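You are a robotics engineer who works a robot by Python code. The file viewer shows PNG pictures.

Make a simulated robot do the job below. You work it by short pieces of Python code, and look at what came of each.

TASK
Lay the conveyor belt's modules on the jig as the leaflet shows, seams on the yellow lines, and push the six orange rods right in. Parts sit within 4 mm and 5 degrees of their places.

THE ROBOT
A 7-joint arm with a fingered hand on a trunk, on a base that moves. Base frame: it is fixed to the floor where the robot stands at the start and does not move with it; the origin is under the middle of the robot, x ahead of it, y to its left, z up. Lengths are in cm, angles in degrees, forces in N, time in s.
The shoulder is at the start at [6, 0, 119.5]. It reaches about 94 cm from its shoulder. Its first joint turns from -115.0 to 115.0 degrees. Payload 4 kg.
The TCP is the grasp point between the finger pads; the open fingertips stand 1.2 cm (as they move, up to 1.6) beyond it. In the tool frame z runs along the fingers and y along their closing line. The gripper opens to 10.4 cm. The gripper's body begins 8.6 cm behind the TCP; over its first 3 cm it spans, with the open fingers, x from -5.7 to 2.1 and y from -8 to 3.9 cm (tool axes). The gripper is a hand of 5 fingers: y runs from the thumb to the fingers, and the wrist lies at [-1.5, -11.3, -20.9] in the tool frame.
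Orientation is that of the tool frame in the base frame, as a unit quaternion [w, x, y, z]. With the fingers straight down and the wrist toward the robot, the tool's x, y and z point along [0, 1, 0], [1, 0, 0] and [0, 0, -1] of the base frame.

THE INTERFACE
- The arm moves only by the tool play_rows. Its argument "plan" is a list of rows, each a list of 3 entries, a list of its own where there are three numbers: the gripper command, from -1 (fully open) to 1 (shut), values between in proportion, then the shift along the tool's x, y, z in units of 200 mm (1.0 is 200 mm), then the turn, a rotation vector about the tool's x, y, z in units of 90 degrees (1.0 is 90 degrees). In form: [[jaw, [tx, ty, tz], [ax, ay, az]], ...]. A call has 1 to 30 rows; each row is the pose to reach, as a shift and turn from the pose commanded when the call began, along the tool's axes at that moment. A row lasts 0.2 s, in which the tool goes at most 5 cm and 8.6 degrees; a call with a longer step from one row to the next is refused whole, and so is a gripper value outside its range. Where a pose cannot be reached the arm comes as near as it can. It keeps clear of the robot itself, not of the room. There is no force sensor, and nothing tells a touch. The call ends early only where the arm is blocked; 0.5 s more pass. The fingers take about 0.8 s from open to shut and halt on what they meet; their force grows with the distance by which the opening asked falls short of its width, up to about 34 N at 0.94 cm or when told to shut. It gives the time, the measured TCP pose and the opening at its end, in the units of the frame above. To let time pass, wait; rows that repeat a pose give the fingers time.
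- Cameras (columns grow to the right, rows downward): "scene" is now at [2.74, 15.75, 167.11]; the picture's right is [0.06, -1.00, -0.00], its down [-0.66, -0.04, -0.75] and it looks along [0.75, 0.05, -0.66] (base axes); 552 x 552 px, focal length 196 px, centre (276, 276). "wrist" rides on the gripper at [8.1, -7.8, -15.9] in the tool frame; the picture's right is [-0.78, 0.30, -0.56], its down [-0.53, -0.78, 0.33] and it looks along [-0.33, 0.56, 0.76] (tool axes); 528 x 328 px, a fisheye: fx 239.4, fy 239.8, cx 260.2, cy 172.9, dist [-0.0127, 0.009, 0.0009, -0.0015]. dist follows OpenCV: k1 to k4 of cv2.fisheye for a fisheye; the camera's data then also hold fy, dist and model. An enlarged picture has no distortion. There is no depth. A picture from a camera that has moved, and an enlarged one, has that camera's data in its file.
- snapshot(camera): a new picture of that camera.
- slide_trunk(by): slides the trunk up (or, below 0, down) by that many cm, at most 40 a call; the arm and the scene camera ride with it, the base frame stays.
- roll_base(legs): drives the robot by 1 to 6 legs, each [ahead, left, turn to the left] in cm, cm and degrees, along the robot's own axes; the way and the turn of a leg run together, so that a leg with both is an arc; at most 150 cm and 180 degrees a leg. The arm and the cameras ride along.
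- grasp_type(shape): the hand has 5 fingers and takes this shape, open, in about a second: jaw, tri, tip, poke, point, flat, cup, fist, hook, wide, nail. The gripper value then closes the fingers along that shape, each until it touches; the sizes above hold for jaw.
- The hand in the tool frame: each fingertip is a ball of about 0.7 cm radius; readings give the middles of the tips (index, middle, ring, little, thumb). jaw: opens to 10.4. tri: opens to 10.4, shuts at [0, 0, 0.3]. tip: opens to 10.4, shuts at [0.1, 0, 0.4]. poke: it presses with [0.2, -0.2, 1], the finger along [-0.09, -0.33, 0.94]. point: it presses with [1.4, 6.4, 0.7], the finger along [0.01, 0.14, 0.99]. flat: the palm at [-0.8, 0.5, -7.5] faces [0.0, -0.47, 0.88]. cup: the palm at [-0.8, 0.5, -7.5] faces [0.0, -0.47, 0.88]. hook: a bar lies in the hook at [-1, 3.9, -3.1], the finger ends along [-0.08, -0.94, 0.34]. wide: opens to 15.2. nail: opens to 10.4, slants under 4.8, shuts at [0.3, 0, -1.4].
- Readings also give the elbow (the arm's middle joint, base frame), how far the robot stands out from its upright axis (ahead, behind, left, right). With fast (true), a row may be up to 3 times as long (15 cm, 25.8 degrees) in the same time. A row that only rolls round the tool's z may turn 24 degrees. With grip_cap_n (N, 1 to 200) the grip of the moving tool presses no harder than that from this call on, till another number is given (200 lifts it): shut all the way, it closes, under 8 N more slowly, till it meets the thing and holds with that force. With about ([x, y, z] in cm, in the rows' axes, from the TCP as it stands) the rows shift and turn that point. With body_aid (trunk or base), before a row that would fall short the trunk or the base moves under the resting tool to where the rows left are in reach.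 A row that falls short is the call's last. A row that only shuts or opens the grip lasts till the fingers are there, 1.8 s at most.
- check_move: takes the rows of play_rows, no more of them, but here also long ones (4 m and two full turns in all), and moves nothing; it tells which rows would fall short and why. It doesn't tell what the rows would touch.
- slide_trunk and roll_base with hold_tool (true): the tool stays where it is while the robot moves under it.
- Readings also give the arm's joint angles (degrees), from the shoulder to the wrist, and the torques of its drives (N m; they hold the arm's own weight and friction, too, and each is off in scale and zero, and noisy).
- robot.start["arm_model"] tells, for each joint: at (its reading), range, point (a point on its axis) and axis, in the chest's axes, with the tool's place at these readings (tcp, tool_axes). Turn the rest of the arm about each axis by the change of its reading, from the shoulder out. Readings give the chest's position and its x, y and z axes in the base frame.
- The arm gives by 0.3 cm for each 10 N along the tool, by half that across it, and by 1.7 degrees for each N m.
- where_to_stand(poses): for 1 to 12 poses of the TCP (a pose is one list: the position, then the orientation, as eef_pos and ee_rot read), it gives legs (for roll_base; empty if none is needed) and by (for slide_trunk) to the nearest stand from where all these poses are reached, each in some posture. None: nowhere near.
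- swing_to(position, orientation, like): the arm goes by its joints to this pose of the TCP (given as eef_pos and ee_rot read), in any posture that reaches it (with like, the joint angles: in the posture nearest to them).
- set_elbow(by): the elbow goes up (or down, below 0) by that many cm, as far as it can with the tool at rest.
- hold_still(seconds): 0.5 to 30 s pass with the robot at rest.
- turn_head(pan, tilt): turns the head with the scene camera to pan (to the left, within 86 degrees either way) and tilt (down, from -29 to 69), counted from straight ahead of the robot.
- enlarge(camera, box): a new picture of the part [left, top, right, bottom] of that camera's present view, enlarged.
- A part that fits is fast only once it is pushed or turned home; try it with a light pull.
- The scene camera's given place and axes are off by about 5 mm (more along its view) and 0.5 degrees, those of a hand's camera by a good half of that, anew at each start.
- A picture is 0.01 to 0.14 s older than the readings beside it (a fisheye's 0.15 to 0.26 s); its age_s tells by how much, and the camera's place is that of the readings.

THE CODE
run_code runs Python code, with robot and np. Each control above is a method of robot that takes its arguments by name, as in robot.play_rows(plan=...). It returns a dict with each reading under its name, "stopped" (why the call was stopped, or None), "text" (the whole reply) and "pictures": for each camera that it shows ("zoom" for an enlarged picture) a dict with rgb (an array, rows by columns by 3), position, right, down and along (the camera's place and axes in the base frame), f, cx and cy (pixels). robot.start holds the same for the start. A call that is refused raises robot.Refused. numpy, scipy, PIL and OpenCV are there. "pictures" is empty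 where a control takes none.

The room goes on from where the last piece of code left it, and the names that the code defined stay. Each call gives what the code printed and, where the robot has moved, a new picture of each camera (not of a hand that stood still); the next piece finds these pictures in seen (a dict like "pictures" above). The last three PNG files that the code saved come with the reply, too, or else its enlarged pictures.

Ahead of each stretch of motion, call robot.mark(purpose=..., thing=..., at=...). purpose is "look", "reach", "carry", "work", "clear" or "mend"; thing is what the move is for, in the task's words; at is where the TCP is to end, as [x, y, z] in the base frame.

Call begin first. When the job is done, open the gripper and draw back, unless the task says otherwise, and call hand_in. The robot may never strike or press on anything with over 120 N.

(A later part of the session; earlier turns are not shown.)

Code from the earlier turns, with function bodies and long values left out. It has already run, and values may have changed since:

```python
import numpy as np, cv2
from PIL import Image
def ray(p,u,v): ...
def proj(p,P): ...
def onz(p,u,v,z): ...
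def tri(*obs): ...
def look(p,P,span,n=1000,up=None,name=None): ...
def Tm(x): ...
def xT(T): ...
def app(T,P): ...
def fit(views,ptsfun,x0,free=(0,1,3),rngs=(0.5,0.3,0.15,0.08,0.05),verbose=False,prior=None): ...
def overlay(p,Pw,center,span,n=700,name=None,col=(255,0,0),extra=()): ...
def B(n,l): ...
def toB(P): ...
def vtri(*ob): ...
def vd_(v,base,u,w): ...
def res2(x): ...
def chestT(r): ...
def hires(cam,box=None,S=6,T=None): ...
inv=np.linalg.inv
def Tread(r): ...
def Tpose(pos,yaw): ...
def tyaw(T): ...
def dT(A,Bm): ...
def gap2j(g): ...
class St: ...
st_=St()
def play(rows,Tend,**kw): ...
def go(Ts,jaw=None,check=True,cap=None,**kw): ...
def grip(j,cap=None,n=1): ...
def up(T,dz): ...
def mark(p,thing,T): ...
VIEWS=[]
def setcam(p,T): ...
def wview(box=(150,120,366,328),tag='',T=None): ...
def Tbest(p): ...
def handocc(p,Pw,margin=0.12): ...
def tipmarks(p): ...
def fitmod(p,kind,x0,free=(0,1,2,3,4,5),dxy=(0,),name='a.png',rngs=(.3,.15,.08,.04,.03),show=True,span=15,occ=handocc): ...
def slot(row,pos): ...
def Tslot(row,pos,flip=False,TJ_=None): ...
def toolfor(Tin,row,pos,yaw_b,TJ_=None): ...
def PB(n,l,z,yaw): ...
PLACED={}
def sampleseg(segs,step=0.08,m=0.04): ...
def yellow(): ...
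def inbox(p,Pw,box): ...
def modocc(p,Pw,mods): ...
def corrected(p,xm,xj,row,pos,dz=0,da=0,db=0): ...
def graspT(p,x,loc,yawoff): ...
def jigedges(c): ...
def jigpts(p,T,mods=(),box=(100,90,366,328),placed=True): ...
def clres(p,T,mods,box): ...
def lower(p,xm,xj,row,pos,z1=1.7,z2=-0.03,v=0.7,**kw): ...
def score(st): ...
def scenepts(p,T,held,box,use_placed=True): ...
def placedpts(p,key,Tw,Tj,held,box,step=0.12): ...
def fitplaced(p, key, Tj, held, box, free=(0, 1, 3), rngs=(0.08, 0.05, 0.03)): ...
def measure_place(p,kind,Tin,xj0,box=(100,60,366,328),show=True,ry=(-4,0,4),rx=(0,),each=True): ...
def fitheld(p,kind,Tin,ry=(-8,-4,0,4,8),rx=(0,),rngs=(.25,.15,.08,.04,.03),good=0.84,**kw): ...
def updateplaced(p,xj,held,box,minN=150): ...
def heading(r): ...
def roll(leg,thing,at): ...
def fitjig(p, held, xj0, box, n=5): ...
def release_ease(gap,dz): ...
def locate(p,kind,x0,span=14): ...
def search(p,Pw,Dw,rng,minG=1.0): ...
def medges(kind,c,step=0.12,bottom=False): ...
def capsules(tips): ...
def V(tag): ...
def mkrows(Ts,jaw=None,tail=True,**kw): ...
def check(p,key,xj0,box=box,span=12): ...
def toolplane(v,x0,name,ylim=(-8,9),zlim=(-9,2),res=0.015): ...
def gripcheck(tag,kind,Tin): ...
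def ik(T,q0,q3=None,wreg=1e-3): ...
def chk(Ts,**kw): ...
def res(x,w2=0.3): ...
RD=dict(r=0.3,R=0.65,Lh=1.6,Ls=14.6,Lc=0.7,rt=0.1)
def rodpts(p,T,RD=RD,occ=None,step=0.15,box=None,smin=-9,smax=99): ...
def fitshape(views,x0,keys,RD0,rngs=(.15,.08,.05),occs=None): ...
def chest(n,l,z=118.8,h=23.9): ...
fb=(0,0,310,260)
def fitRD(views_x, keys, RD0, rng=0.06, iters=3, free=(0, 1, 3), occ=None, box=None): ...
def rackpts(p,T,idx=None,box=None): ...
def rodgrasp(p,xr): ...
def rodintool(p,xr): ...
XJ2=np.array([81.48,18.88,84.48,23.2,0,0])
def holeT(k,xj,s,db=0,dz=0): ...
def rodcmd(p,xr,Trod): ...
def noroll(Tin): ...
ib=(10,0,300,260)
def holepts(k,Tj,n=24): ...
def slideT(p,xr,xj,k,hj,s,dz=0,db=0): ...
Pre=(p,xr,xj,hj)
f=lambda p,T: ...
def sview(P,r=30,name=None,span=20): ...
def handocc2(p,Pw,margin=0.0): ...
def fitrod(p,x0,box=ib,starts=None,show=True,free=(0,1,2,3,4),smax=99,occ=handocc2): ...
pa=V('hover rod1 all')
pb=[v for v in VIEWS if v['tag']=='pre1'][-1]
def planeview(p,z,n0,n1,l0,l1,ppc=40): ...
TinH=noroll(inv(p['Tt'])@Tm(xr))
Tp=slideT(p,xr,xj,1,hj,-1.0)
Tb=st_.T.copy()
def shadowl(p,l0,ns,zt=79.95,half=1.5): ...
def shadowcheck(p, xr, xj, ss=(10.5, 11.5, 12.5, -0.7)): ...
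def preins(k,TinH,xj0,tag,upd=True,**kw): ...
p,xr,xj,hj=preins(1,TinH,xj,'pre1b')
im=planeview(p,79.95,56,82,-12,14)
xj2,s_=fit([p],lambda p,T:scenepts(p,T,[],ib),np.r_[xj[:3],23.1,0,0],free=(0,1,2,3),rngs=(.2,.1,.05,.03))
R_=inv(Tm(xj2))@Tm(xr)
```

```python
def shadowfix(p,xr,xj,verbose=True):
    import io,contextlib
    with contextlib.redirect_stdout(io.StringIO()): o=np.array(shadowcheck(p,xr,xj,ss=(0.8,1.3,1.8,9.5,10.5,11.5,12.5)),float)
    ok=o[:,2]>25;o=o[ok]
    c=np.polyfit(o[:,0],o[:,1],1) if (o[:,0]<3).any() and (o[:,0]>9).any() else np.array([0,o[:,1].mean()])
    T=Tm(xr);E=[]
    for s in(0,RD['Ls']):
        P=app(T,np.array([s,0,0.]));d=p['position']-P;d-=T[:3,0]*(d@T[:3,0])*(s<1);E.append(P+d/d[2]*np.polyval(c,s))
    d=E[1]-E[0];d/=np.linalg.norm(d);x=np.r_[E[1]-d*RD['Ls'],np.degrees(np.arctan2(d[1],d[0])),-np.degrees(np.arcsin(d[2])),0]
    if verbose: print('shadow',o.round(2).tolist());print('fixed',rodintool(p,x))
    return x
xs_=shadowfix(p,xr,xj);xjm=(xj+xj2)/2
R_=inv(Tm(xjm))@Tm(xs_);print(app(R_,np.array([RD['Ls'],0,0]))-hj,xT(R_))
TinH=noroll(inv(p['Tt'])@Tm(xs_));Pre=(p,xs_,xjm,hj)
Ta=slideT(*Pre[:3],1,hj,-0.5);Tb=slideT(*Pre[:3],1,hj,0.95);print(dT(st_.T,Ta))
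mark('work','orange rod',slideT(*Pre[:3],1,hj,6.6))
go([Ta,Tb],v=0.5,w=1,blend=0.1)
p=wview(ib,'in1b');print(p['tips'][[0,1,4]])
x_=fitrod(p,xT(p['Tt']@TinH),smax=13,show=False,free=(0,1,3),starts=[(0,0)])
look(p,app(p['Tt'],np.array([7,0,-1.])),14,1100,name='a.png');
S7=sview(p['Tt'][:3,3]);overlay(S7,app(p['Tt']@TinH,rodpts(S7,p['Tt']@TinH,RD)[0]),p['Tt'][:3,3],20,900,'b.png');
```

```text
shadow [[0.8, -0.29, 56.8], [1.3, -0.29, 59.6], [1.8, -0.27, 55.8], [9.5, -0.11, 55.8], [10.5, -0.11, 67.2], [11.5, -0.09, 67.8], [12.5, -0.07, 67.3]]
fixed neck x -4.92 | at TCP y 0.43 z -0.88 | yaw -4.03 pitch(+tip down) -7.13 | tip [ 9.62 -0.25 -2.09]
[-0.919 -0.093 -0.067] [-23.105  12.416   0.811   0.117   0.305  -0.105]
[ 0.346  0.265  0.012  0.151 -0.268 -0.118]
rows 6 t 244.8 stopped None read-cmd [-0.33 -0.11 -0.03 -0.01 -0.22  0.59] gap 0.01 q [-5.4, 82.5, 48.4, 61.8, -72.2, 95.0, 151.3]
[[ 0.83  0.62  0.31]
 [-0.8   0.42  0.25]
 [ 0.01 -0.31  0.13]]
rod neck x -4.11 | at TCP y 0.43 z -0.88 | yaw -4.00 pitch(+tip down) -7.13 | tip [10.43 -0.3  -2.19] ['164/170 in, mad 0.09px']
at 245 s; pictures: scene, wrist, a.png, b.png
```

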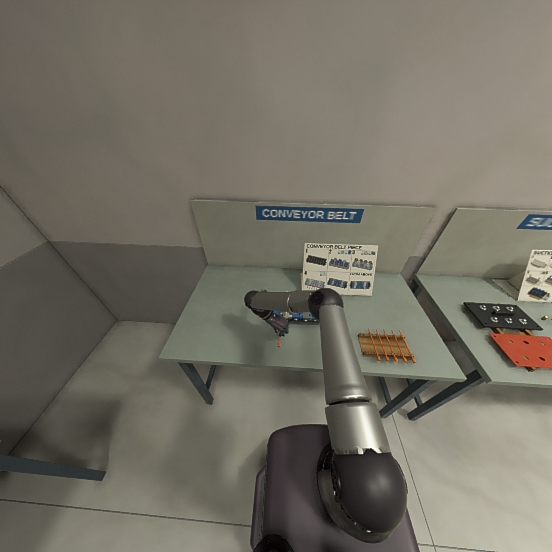

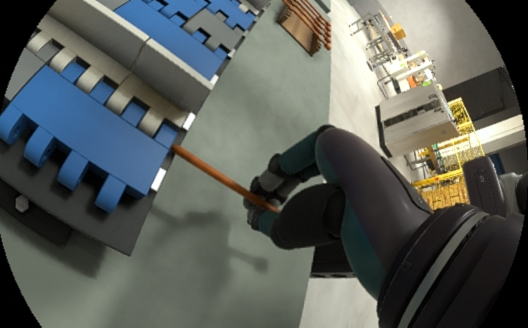

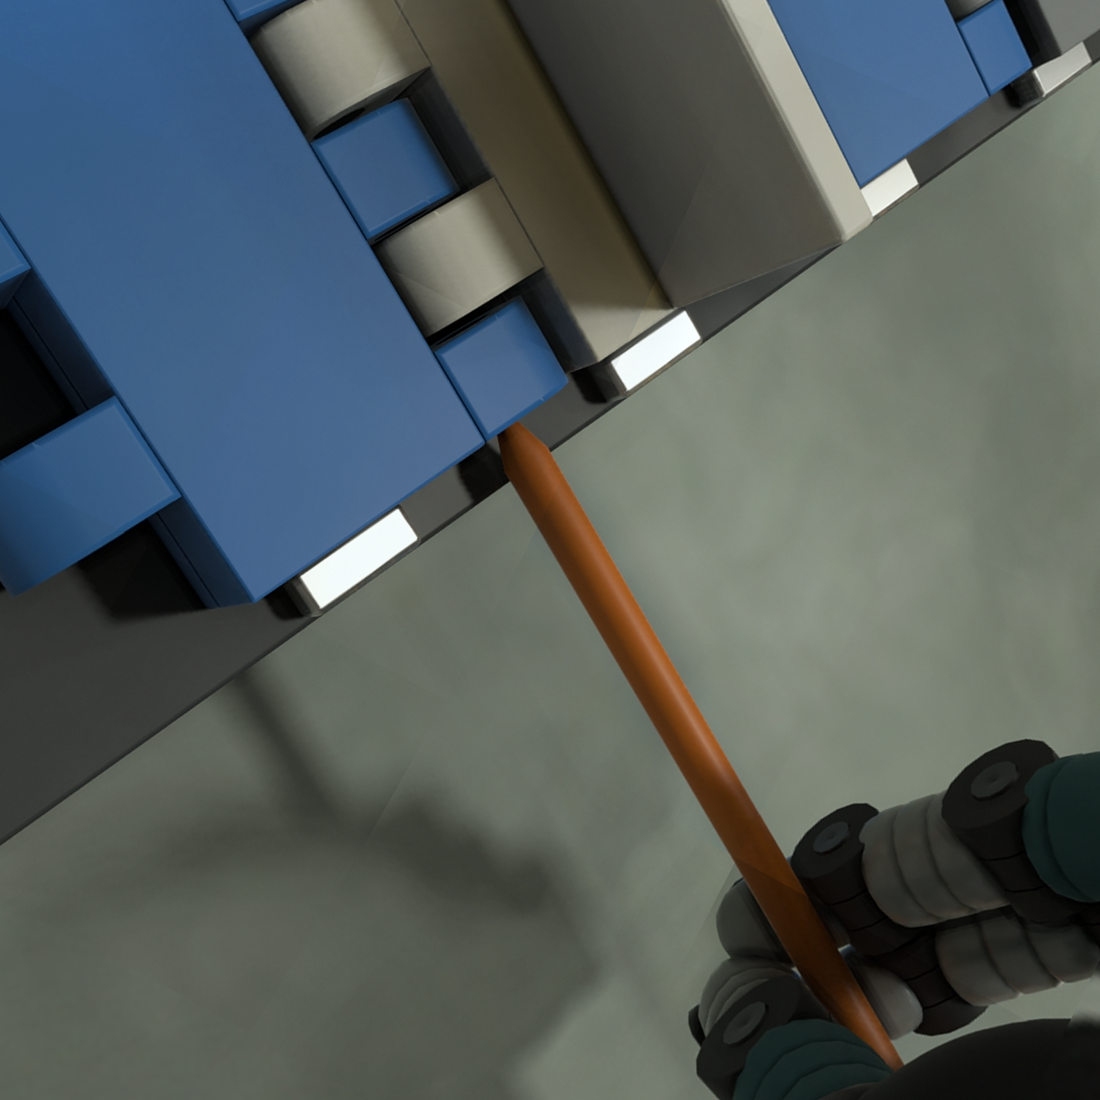

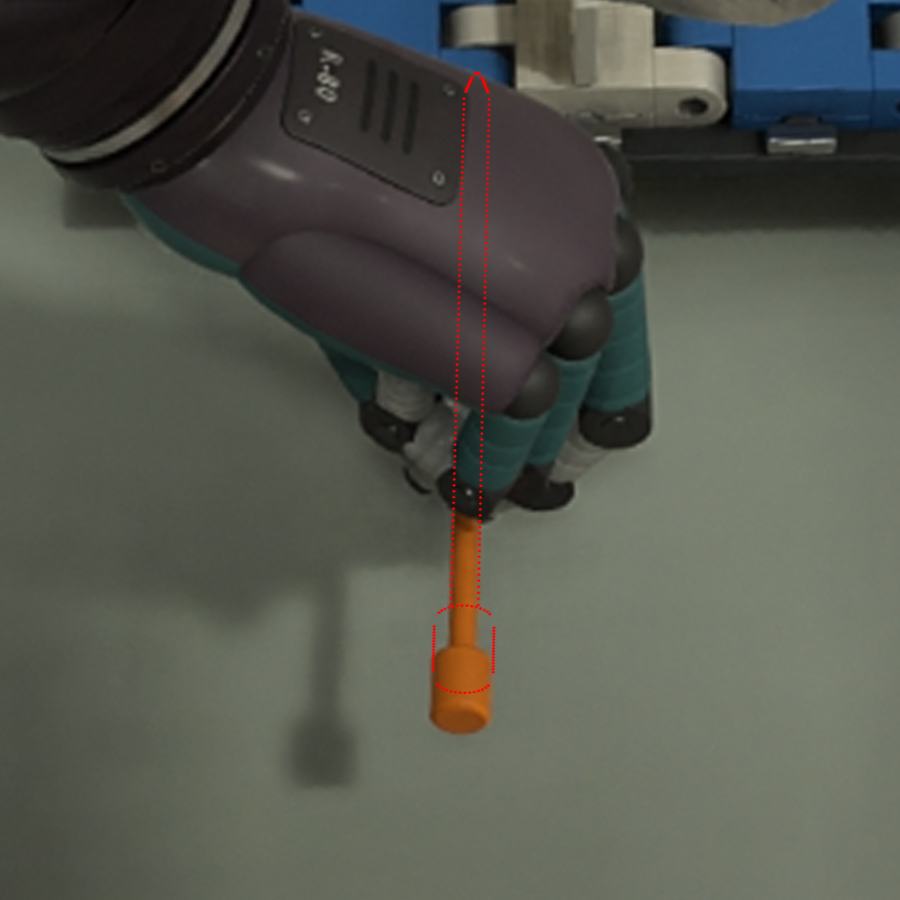

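```python
T0_=TinH@Tm([-0.85,0,0,0])
xr=fitrod(p,xT(p['Tt']@T0_),smax=14.45,show=False,free=(0,1,3),starts=[(0,0)])
xj=fitjig(p,[],xj,ib,n=3)
for key in [(1,'Lf'),(2,'Sf')]:
    x_,s_=fitplaced(p,key,Tm(xj),[],ib);print('  ',key,(x_[:4]-np.r_[slot(*key),0]).round(2),s_)
R_=inv(Tm(xj))@Tm(xr);print(app(R_,np.array([RD['Ls'],0,0]))-hj,xT(R_))
shadowcheck(p,xr,xj,ss=(0.8,1.3,1.8,10.5,11,11.5,12))
H,hc=holepts(1,Tm(xj))
overlay(p,app(Tm(xr),rodpts(p,Tm(xr),RD,occ=handocc2,box=ib,smin=.3)[0]),hc,5,1000,'a.png',extra=[(app(Tm(xj),scenepts(p,Tm(xj),[],ib)[0]),(0,255,255)),(H,(255,255,0))])
pf=V('front face');xjf=fitjig(pf,[],XJ2,fb,n=3)
ims=[]
for k in(1,2,3):
    H,hc=holepts(k,Tm(xjf));ims.append(np.vstack([overlay(pf,H,hc,2.5,400),look(pf,hc,2.5,400)['rgb']]))
Image.fromarray(np.hstack(ims)).save('b.png')
```

```text
rod neck x -5.79 | at TCP y 0.43 z -0.88 | yaw -3.99 pitch(+tip down) -7.13 | tip [ 8.75 -0.18 -1.98] ['186/186 in, mad 0.10px']
jig [81.539 18.738 84.607 23.17  -0.13   0.03 ] ['933/1067 in, mad 0.57px']
   (1, 'Lf') [-0.04  0.05  0.   -0.04] ['446/534 in, mad 0.71px']
   (2, 'Sf') [-0.    0.03  0.    0.04] ['198/253 in, mad 0.55px']
[ 0.044  0.044 -0.175] [-22.141  12.681   0.705  -0.382   0.313  -0.053]
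shadow: (s, higher by, contrast) [(0.8, np.float64(0.18), np.float64(42.4)), (1.3, np.float64(0.2), np.float64(51.4)), (1.8, np.float64(0.2), np.float64(54.1)), (10.5, np.float64(0.04), np.float64(62.1)), (11, np.float64(0.04), np.float64(72.1)), (11.5, np.float64(0.04), np.float64(75.5)), (12, np.float64(0.02), np.float64(37.6))]
jig [81.34  18.905 84.65  23.292 -0.235  0.204] ['870/962 in, mad 0.46px']
at 245 s; pictures: a.png, b.png
```

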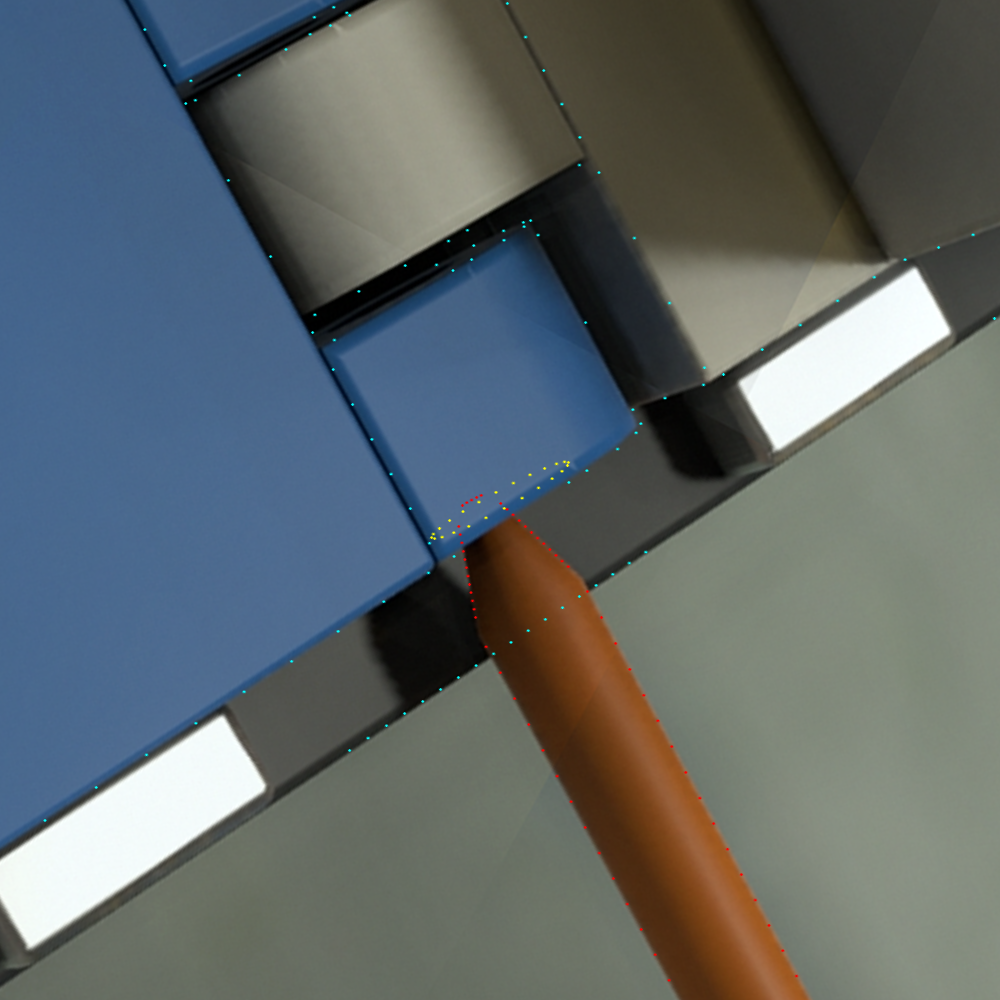

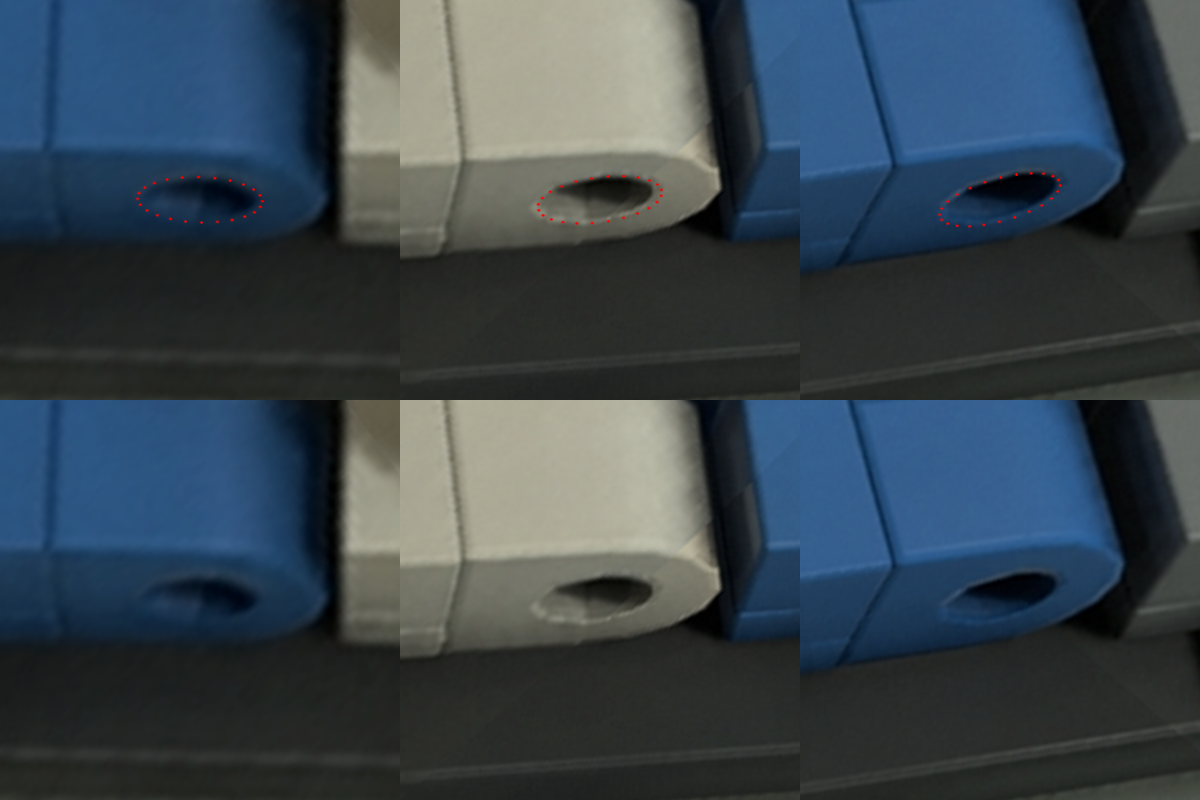

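```python
def jigview(p,xj,z,a0,a1,b0,b1,ppc=200):
    A,Bb=np.meshgrid(np.arange(a1,a0,-1/ppc),np.arange(b1,b0,-1/ppc),indexing='ij')
    X=np.stack([A,Bb,np.full(A.shape,z)],-1);T=Tm(xj);X=X@T[:3,:3].T+T[:3,3]
    uv=proj(p,X).astype(np.float32);return cv2.remap(p['rgb'],uv[...,0],uv[...,1],cv2.INTER_CUBIC)
im=jigview(p,xj,0,-9,-6.5,9,15.0);Image.fromarray(np.clip(im*1.8,0,255).astype(np.uint8)).save('a.png')
print(app(inv(Tm(xj)),p['position']))
```

```text
[-5.672 20.378 14.477]
at 245 s; pictures: a.png
```

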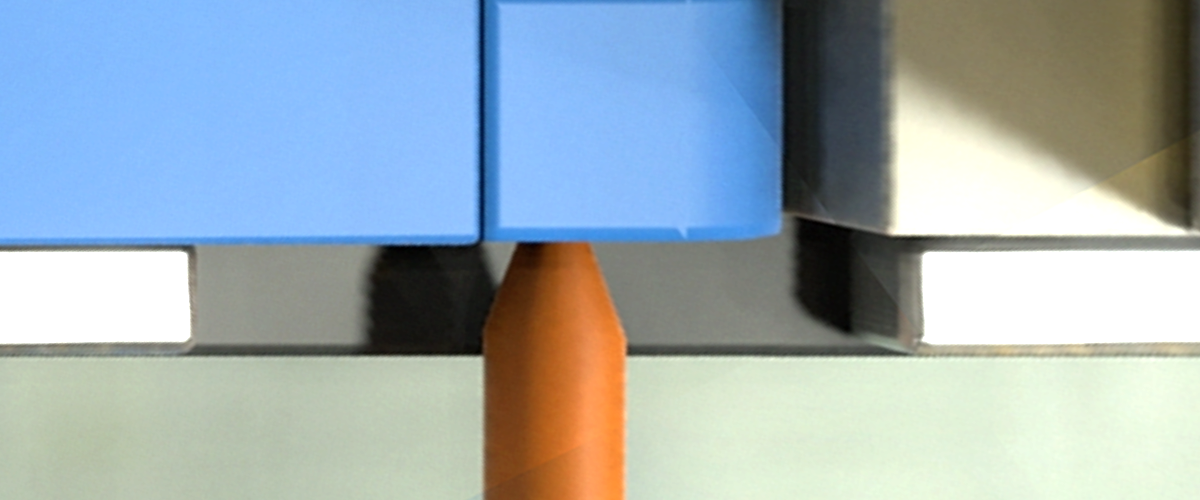

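```python
def jshift(T,da=0,db=0,dz=0):
    T=T.copy();T[:3,3]+=Tm(XJ2)[:3,:3]@np.array([da,db,dz]);return T
TinH=noroll(inv(p['Tt'])@Tm(xr))
go([jshift(st_.T,-0.05,0,0.29),jshift(st_.T,1.0,0,0.29)],v=0.3,blend=0.03)
def incheck(tag,TinH,xj,k=1):
    p=wview(ib,tag);print(p['tips'][[0,1,4]])
    xj=fitjig(p,[],xj,ib,n=3)
    look(p,app(p['Tt'],np.array([5,0,-1.])),16,1000,name='a.png')
    im=jigview(p,xj,0,-9,-6.5,17.5-5*k-3.5,17.5-5*k+2.5);Image.fromarray(np.clip(im*1.8,0,255).astype(np.uint8)).save('c.png')
    S=sview(p['Tt'][:3,3]);overlay(S,app(p['Tt']@TinH,rodpts(S,p['Tt']@TinH,RD)[0]),p['Tt'][:3,3],20,800,'b.png')
    print('expected tip',app(inv(Tm(xj))@p['Tt']@TinH,np.array([RD['Ls'],0,0])))
    return p,xj,S
p,xj,S7=incheck('in1c',TinH,xj)
```

```text
rows 7 t 246.3 stopped None read-cmd [-0.23 -0.13 -0.11 -0.01 -0.22  0.59] gap 0.01 q [-5.5, 82.7, 49.2, 59.6, -72.8, 96.2, 149.6]
[[ 0.83  0.62  0.31]
 [-0.8   0.42  0.25]
 [ 0.01 -0.31  0.13]]
jig [81.625 18.766 84.549 23.214 -0.14   0.051] ['1071/1221 in, mad 0.61px']
expected tip [-6.489 12.567  0.928]
at 246 s; pictures: scene, wrist, a.png, c.png, b.png
```

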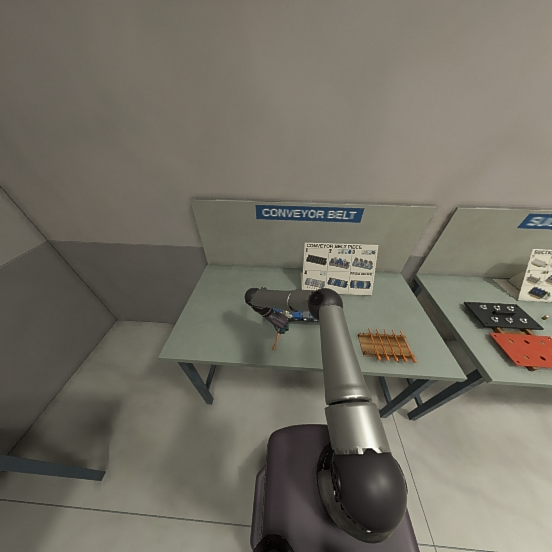

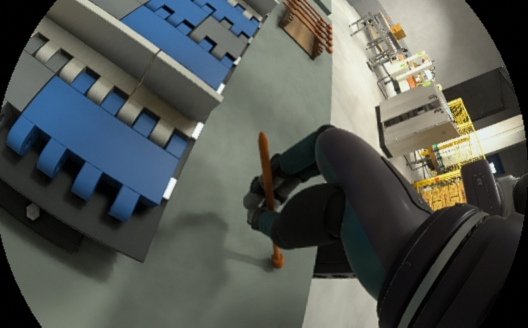

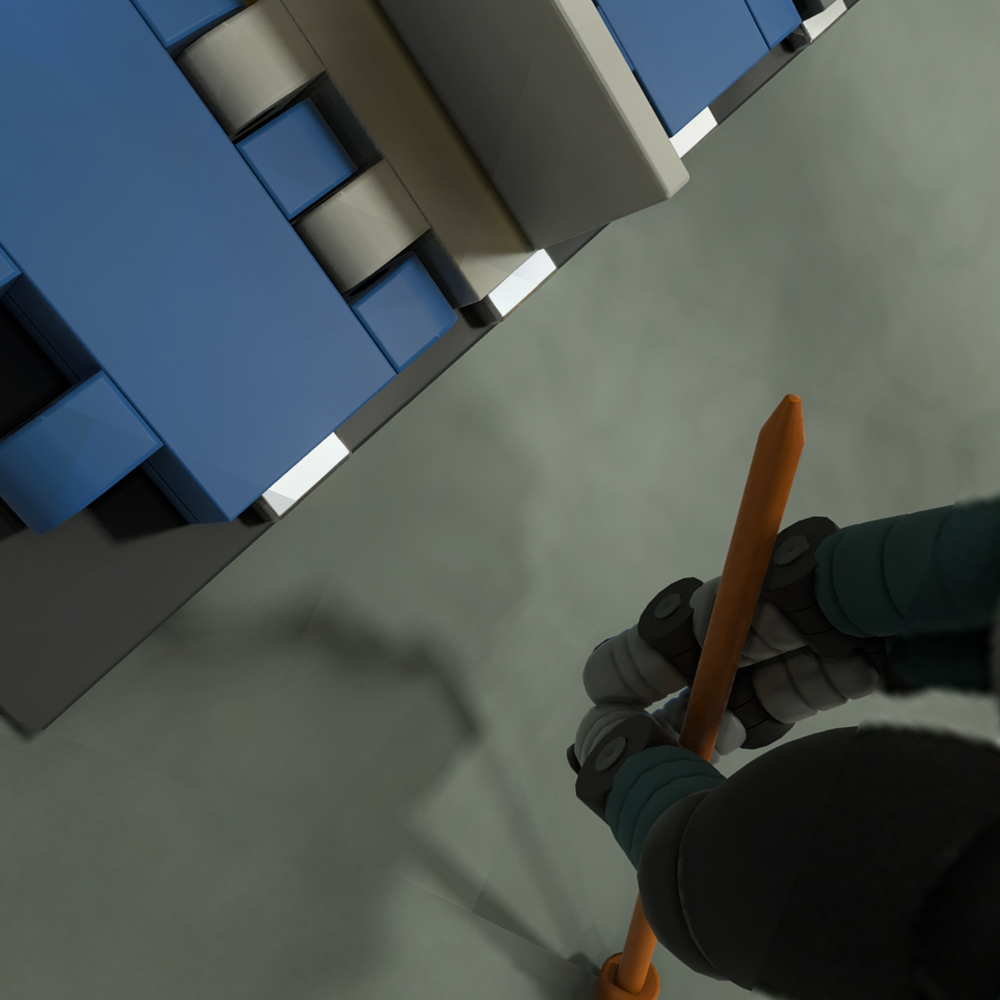

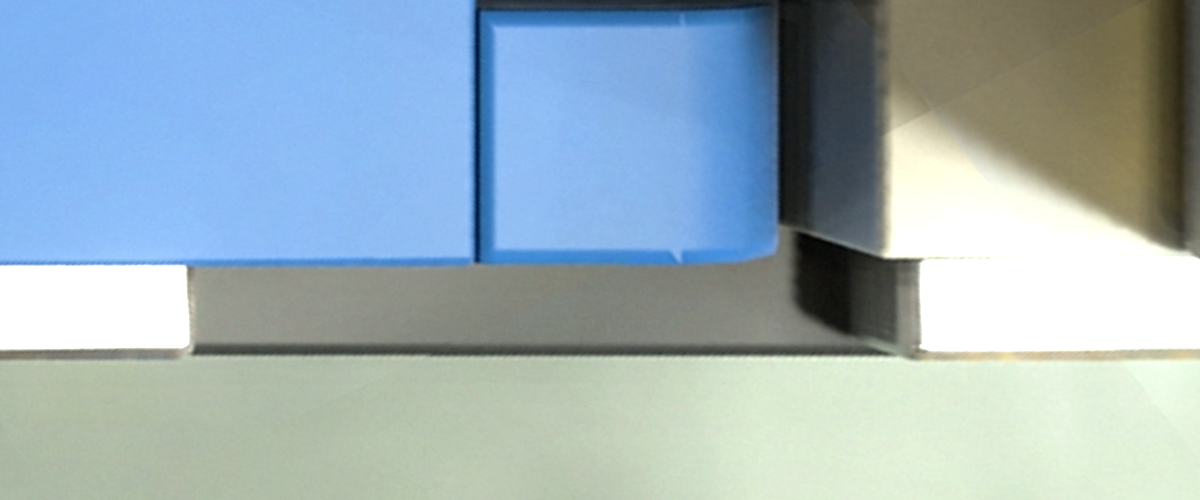

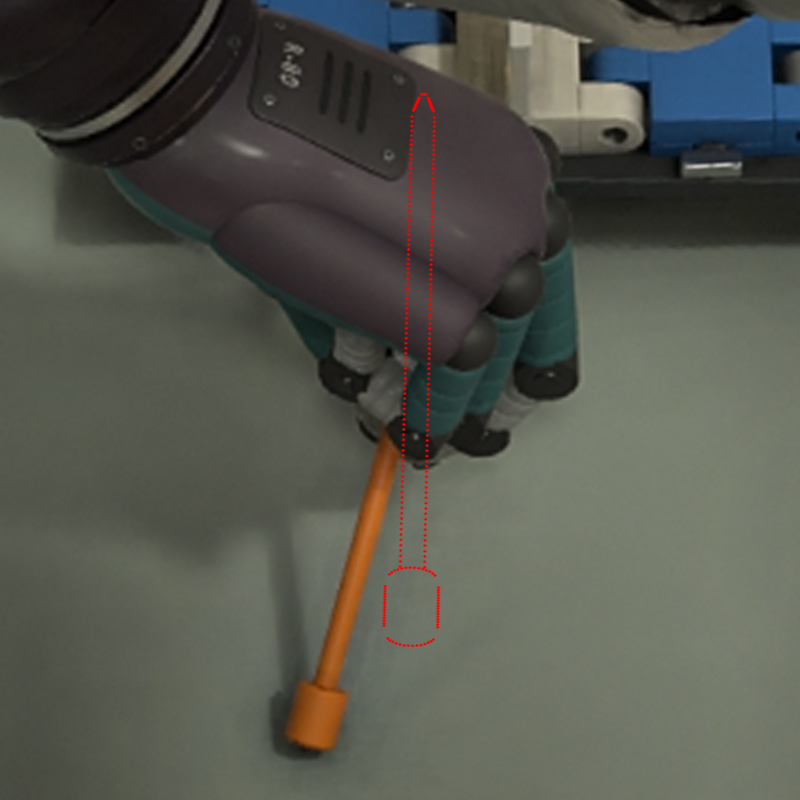

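```python
va=look(p,app(p['Tt'],np.array([5,0,-1.])),16,1000);vb=look(S7,p['Tt'][:3,3],20,800)
neck,e=tri((va,632,983),(vb,323,695));print(toB(neck),e)
o,d=ray(va,793,398);b_=d@(o-neck);c_=(o-neck)@(o-neck)-RD['Ls']**2
for sg in(-1,1): t=-b_+sg*np.sqrt(b_*b_-c_);print(toB(o+d*t))
t=-b_-np.sqrt(b_*b_-c_);tip=o+d*t;d=(tip-neck)/RD['Ls']
x0=np.r_[neck,np.degrees(np.arctan2(d[1],d[0])),-np.degrees(np.arcsin(d[2])),0]
pw=wview((200,100,330,300),'toppled')
xr,st=fit([pw,S7],lambda p,T:rodpts(p,T,RD,occ=handocc,smax=99 if 'Tt' in p else 4),x0,free=(0,1,2,3,4),rngs=(.3,.15,.08,.05));print(st,toB(xr[:3]),xr[3:]-[23.4,0,0],toB(app(Tm(xr),np.array([RD['Ls'],0,0]))))
print(rodintool(pw,xr),toB(st_.T[:3,3]),xT(st_.T))
overlay(pw,app(Tm(xr),rodpts(pw,Tm(xr),RD,occ=handocc)[0]),app(Tm(xr),np.array([8,0,0])),14,1000,'a.png');
print(robot.start['text'] if 'text' in robot.start else '')
```

```text
[60.512 -0.252 81.131] [0.033566834927350374, 0.03356683492735484]
[71.796 -4.688 89.423]
[ 66.42  -13.681  80.388]
['128/128 in, mad 0.62px', '98/106 in, mad 0.34px'] [60.781 -0.245 81.288] [-19.82  -35.465   0.   ] [72.037 -4.301 89.811]
neck x -5.87 | at TCP y 0.46 z -1.50 | yaw 17.28 pitch(+tip down) -42.32 | tip [ 4.5   1.86 -5.79] [67.131 -2.071 84.679] [ 62.432  24.76   84.679  18.18    7.499 179.539]
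t: 0.0
eef_pos: [41.74, -19.44, 104.54]
ee_rot: [0.0, 0.707, 0.707, -0.001]
finger_gap: 10.36
shape: jaw
fingertips: [[0.61, 5.74, 0.26], [-1.11, 5.86, 0.35], [-2.81, 5.9, 0.09], [-4.32, 5.78, -1.94], [0.05, -5.88, 0.17]]
joint angles: [96.4, 34.9, 66.5, 124.3, -36.8, 12.5, -8.8]
joint torques: [0.38, -10.78, 3.9, -4.65, 0.07, -0.91, -0.01]
elbow: [3.85, -19.84, 148.08]
trunk travel left (down, up): [-77.5, 21.5]
robot x, y, heading: [0.07, -0.0, -0.2]
stands out: [49.3, 27.6, 27.6, 27.9]
chest position: [0.05, -0.09, 119.42]
chest axes: [[1.0, 0.0, -0.0005], [0.0, 1.0, 0.0004], [0.0005, -0.0004, 1.0]]
head pan, tilt: [3.6, 41.5]
at 246 s; pictures: a.png
```

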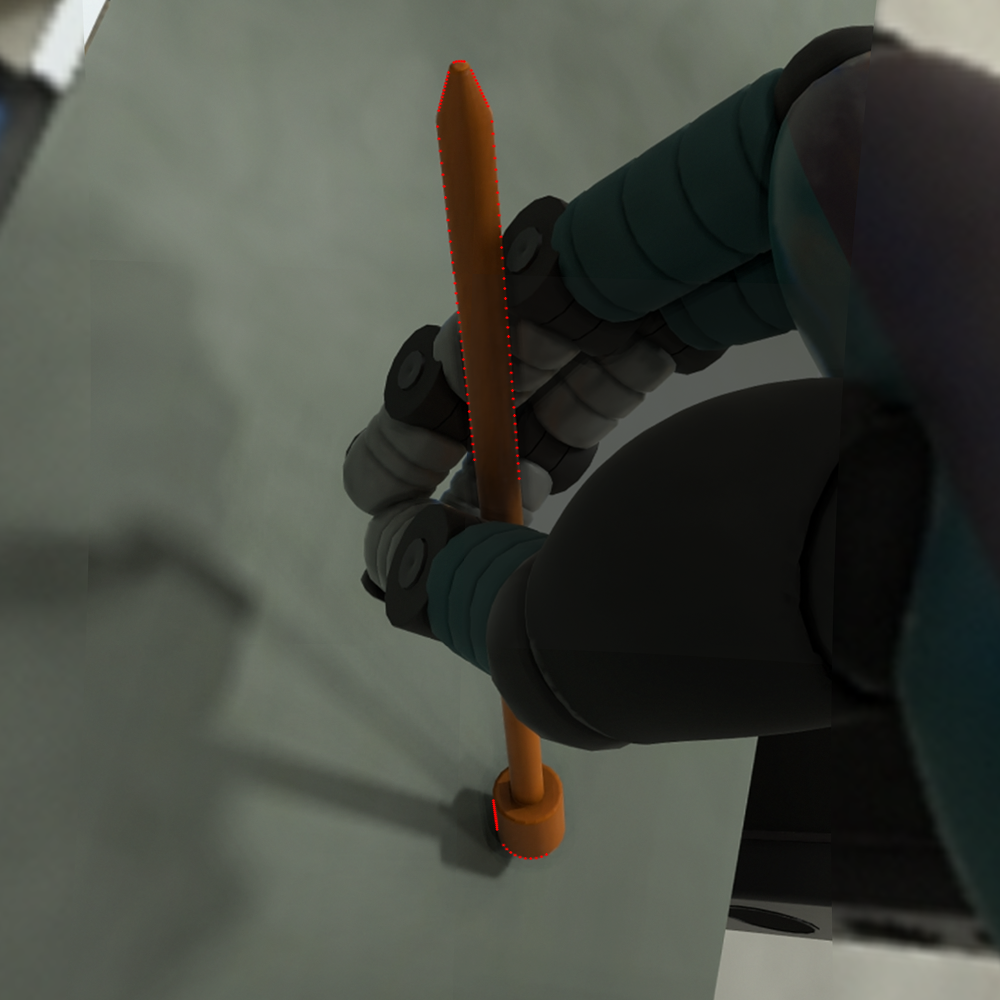

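```python
Td=PB(63.7,-2.0,81.35,-90)
mark('mend','orange rod',Td)
go(Td,v=0.9,w=2,tail=False)
play([[gap2j(g),[0,0,0],[0,0,0]] for g in(0.4,0.8,1.2,1.2)],st_.T)
p=wview((100,90,330,300),'laid');print(p['tips'])
look(p,app(p['Tt'],np.array([2,0,0.])),20,1000,name='a.png')
S7=sview(p['Tt'][:3,3],name='b.png',span=24)
```

```text
rows 6 t 247.9 stopped None read-cmd [-0.21 -0.01 -0.08 -0.02  0.11  0.14] gap 0.01 q [-4.7, 80.9, 46.0, 74.5, -78.4, 86.5, 162.0]
rows 4 t 249.4 stopped None read-cmd [-0.22 -0.   -0.07 -0.05  0.22  0.14] gap 1.22 q [-4.7, 80.9, 46.0, 74.5, -78.4, 86.5, 161.9]
[[ 0.97  1.32  0.4 ]
 [-0.77  1.24  0.46]
 [-2.49 -0.7  -5.51]
 [-3.6  -0.83 -6.26]
 [ 0.02 -1.41  0.3 ]]
at 249 s; pictures: scene, wrist, a.png, b.png
```

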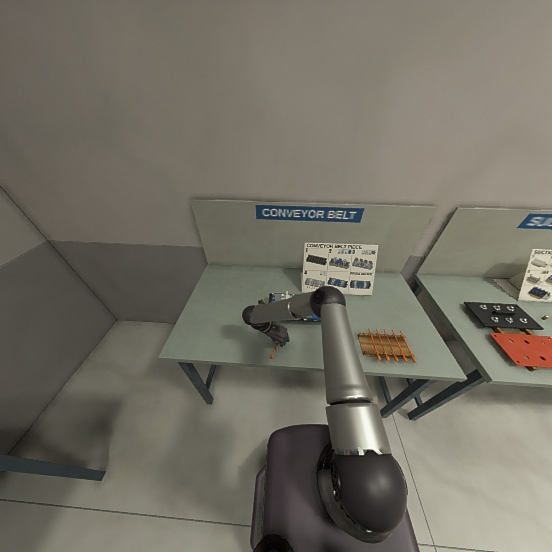

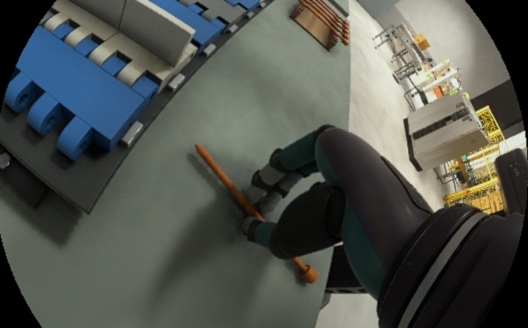

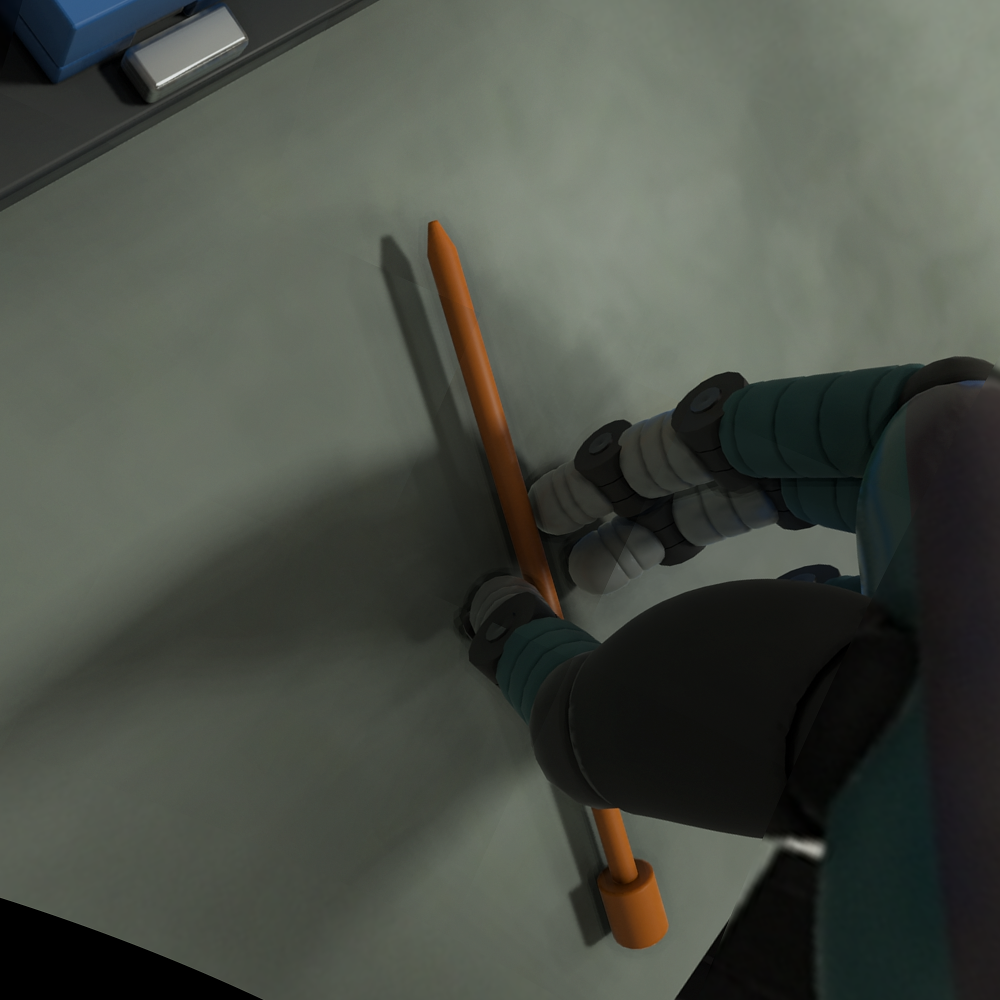

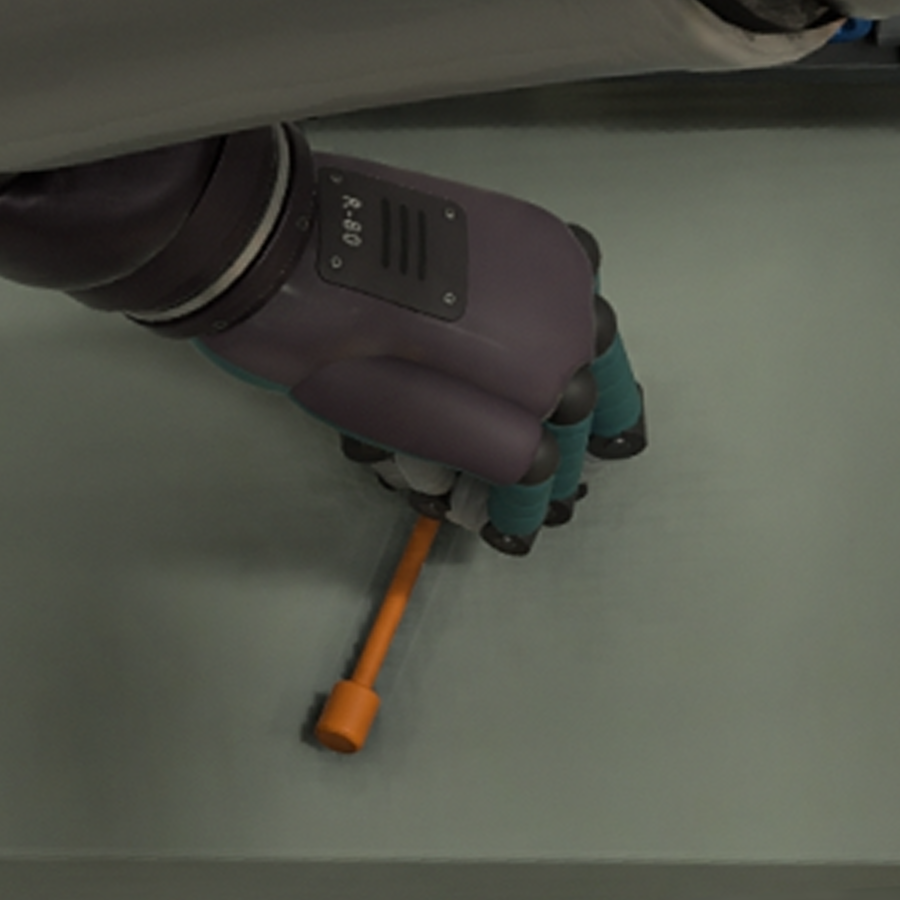

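```python
play([[gap2j(g),[0,0,0],[0,0,0]] for g in(1.7,2.2,2.2)],st_.T)
go(up(st_.T,2.0),v=1,tail=False)
r=robot.grasp_type(shape='nail');st_.r=r;st_.j=-1;print(r['text'])
p=wview((130,90,340,310),'nail open')
look(p,app(p['Tt'],np.array([0,0,1.])),22,1000,name='a.png');
```

```text
rows 3 t 250.6 stopped None read-cmd [-0.22 -0.   -0.07 -0.05  0.22  0.14] gap 2.17 q [-4.7, 80.9, 46.0, 74.5, -78.4, 86.5, 161.9]
rows 3 t 251.8 stopped None read-cmd [-0.14 -0.09  0.02 -0.02  0.11  0.14] gap 2.17 q [-3.7, 79.0, 47.4, 76.0, -78.0, 88.0, 161.7]
t: 252.7
eef_pos: [59.12, 23.37, 83.39]
ee_rot: [0.0, 0.979, 0.204, -0.002]
finger_gap: 9.51
shape: nail
fingertips: [[0.09, 5.28, 0.42], [-0.89, -0.57, -4.32], [-2.49, -0.7, -5.51], [-3.6, -0.83, -6.26], [0.01, -5.9, 0.17]]
joint angles: [-3.7, 79.0, 47.4, 76.0, -78.0, 88.0, 161.7]
joint torques: [0.44, -20.71, 4.53, -2.41, -0.24, 0.7, 0.01]
elbow: [53.24, 4.74, 125.24]
trunk travel left (down, up): [-76.8, 22.2]
robot x, y, heading: [17.54, -13.12, 23.8]
stands out: [56.5, 27.6, 34.4, 27.6]
chest position: [17.53, -13.19, 118.59]
chest axes: [[0.9149, 0.4037, -0.002], [-0.4037, 0.9149, -0.0012], [0.0013, 0.0019, 1.0]]
head pan, tilt: [3.6, 41.5]
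at 253 s; pictures: scene, wrist, a.png
```

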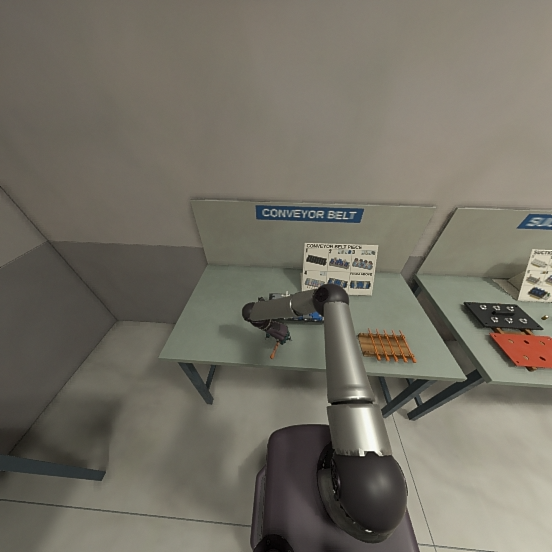

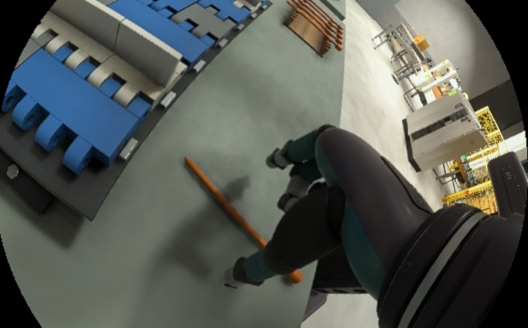

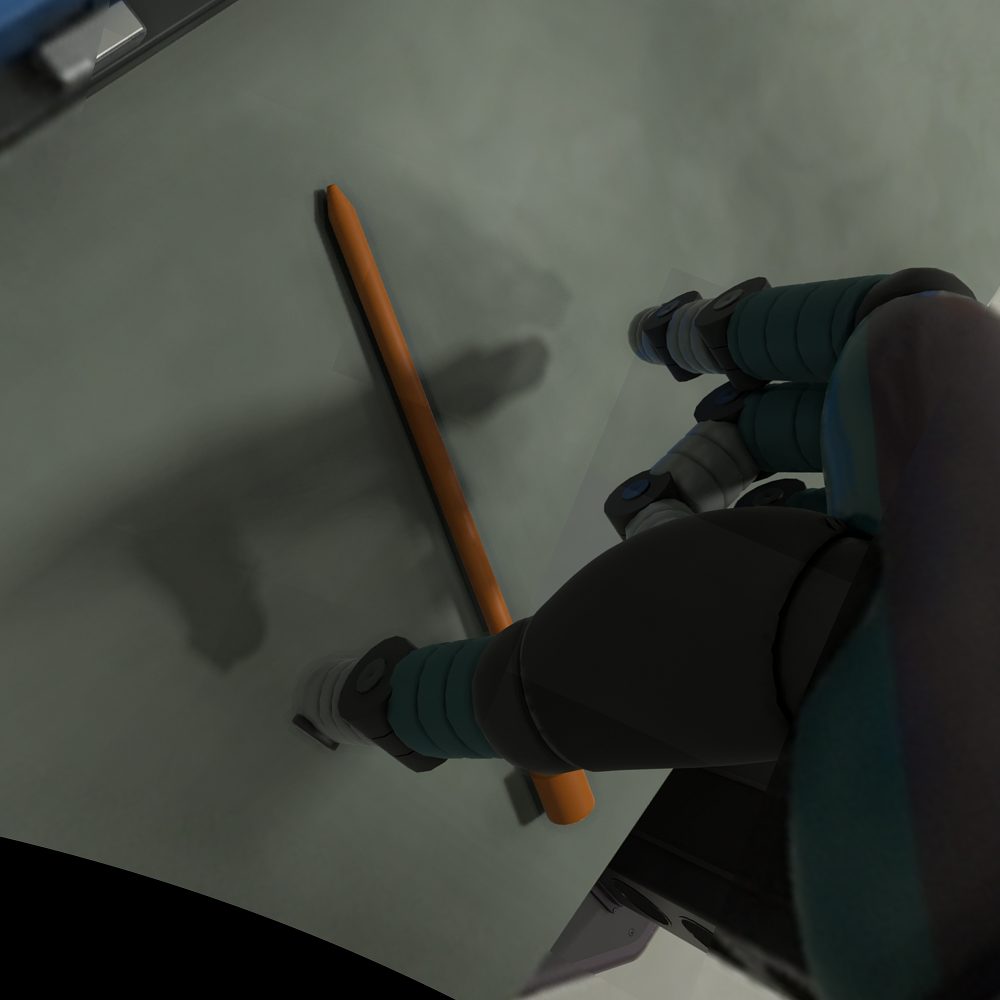

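```python
va=look(p,app(p['Tt'],np.array([0,0,1.])),22,1000)
tip=onz(va,332,186,80.25);hd=onz(va,570,800,80.6);d=(tip-hd);d/=np.linalg.norm(d)
x0=np.r_[tip-d*RD['Ls'],np.degrees(np.arctan2(d[1],d[0])),1.38,0];print(toB(x0[:3]),x0[3]-23.4)
def thumbocc(p,W):
    if 'Tt' not in p: return np.ones(len(W),bool)
    return handocc(p,W,0.3)
xr,st=fit([p],lambda p,T:rodpts(p,T,RD,occ=thumbocc),x0,free=(0,1,3),rngs=(.3,.15,.08,.05));print(st,toB(xr[:3]),xr[3]-23.4)
C=app(Tm(xr),np.array([4.8,0,0]));print(toB(C))
Th=Tpose(np.r_[C[:2],82.4],xr[3]-90)
chk([Th]);chk([Th,up(Th,-3)])
```

```text
[56.798  0.344 80.57 ] -18.913759182997758
['165/165 in, mad 0.39px'] [56.859  0.406 80.57 ] -19.172546429705243
[61.391 -1.17  80.454]
7 every row is in reach
8 every row is in reach
at 253 s; pictures: scene, wrist
```

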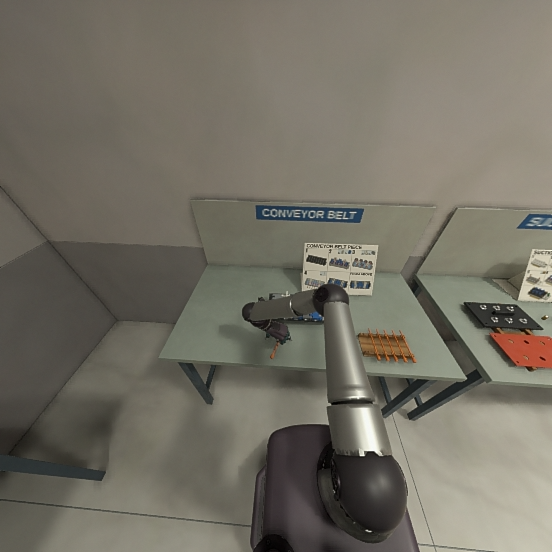

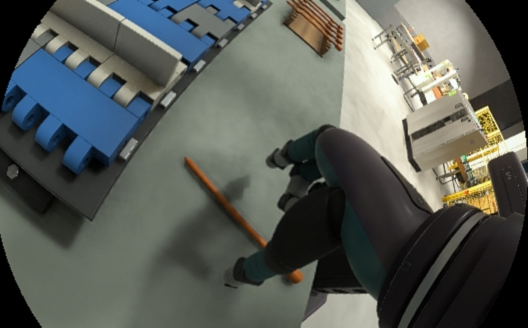

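```python
Th=Tpose(np.r_[C[:2],81.9],xr[3]-90)
mark('mend','orange rod',up(Th,-2.3))
go(Th,jaw=gap2j(1.6),v=1.5)
p=wview((150,110,330,300),'nail hover');print(p['tips'],st_.r['finger_gap'])
def tipsview(p,name='a.png',span=6,c=None):
    c=p['tips'][[0,4]].mean(0) if c is None else c
    v=look(p,app(p['Tt'],c),span,1000);im=np.clip((v['rgb']/255.)**0.6*255*1.15,0,255).astype(np.uint8);im=np.ascontiguousarray(im)
    for t in p['tips'][[0,4]]:
        u=proj(v,app(p['Tt'],t));cv2.circle(im,(int(u[0]),int(u[1])),4,(255,0,0),-1)
    Image.fromarray(im).save(name);return v
tipsview(p,span=8)
xr,st=fit([p],lambda p,T:rodpts(p,T,RD,occ=handocc2,box=(150,110,330,300)),xr,free=(0,1,3),rngs=(.3,.15,.08,.05));print(st,rodintool(p,xr))
S7=sview(p['Tt'][:3,3],name='b.png',span=14)
```

```text
rows 6 t 254.6 stopped None read-cmd [-0.23 -0.09 -0.05  0.11  0.23  0.36] gap 1.85 q [-9.0, 78.5, 39.4, 70.7, -60.6, 85.9, 172.4]
[[ 0.34  1.49 -1.29]
 [-0.92 -0.45 -4.72]
 [-2.49 -0.7  -5.51]
 [-3.6  -0.83 -6.26]
 [ 0.21 -1.93 -1.49]] 1.85
['112/112 in, mad 0.71px'] neck x -4.72 | at TCP y 0.02 z 1.42 | yaw 0.28 pitch(+tip down) 1.15 | tip [9.97 0.07 1.62]
at 255 s; pictures: scene, wrist, a.png, b.png
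```

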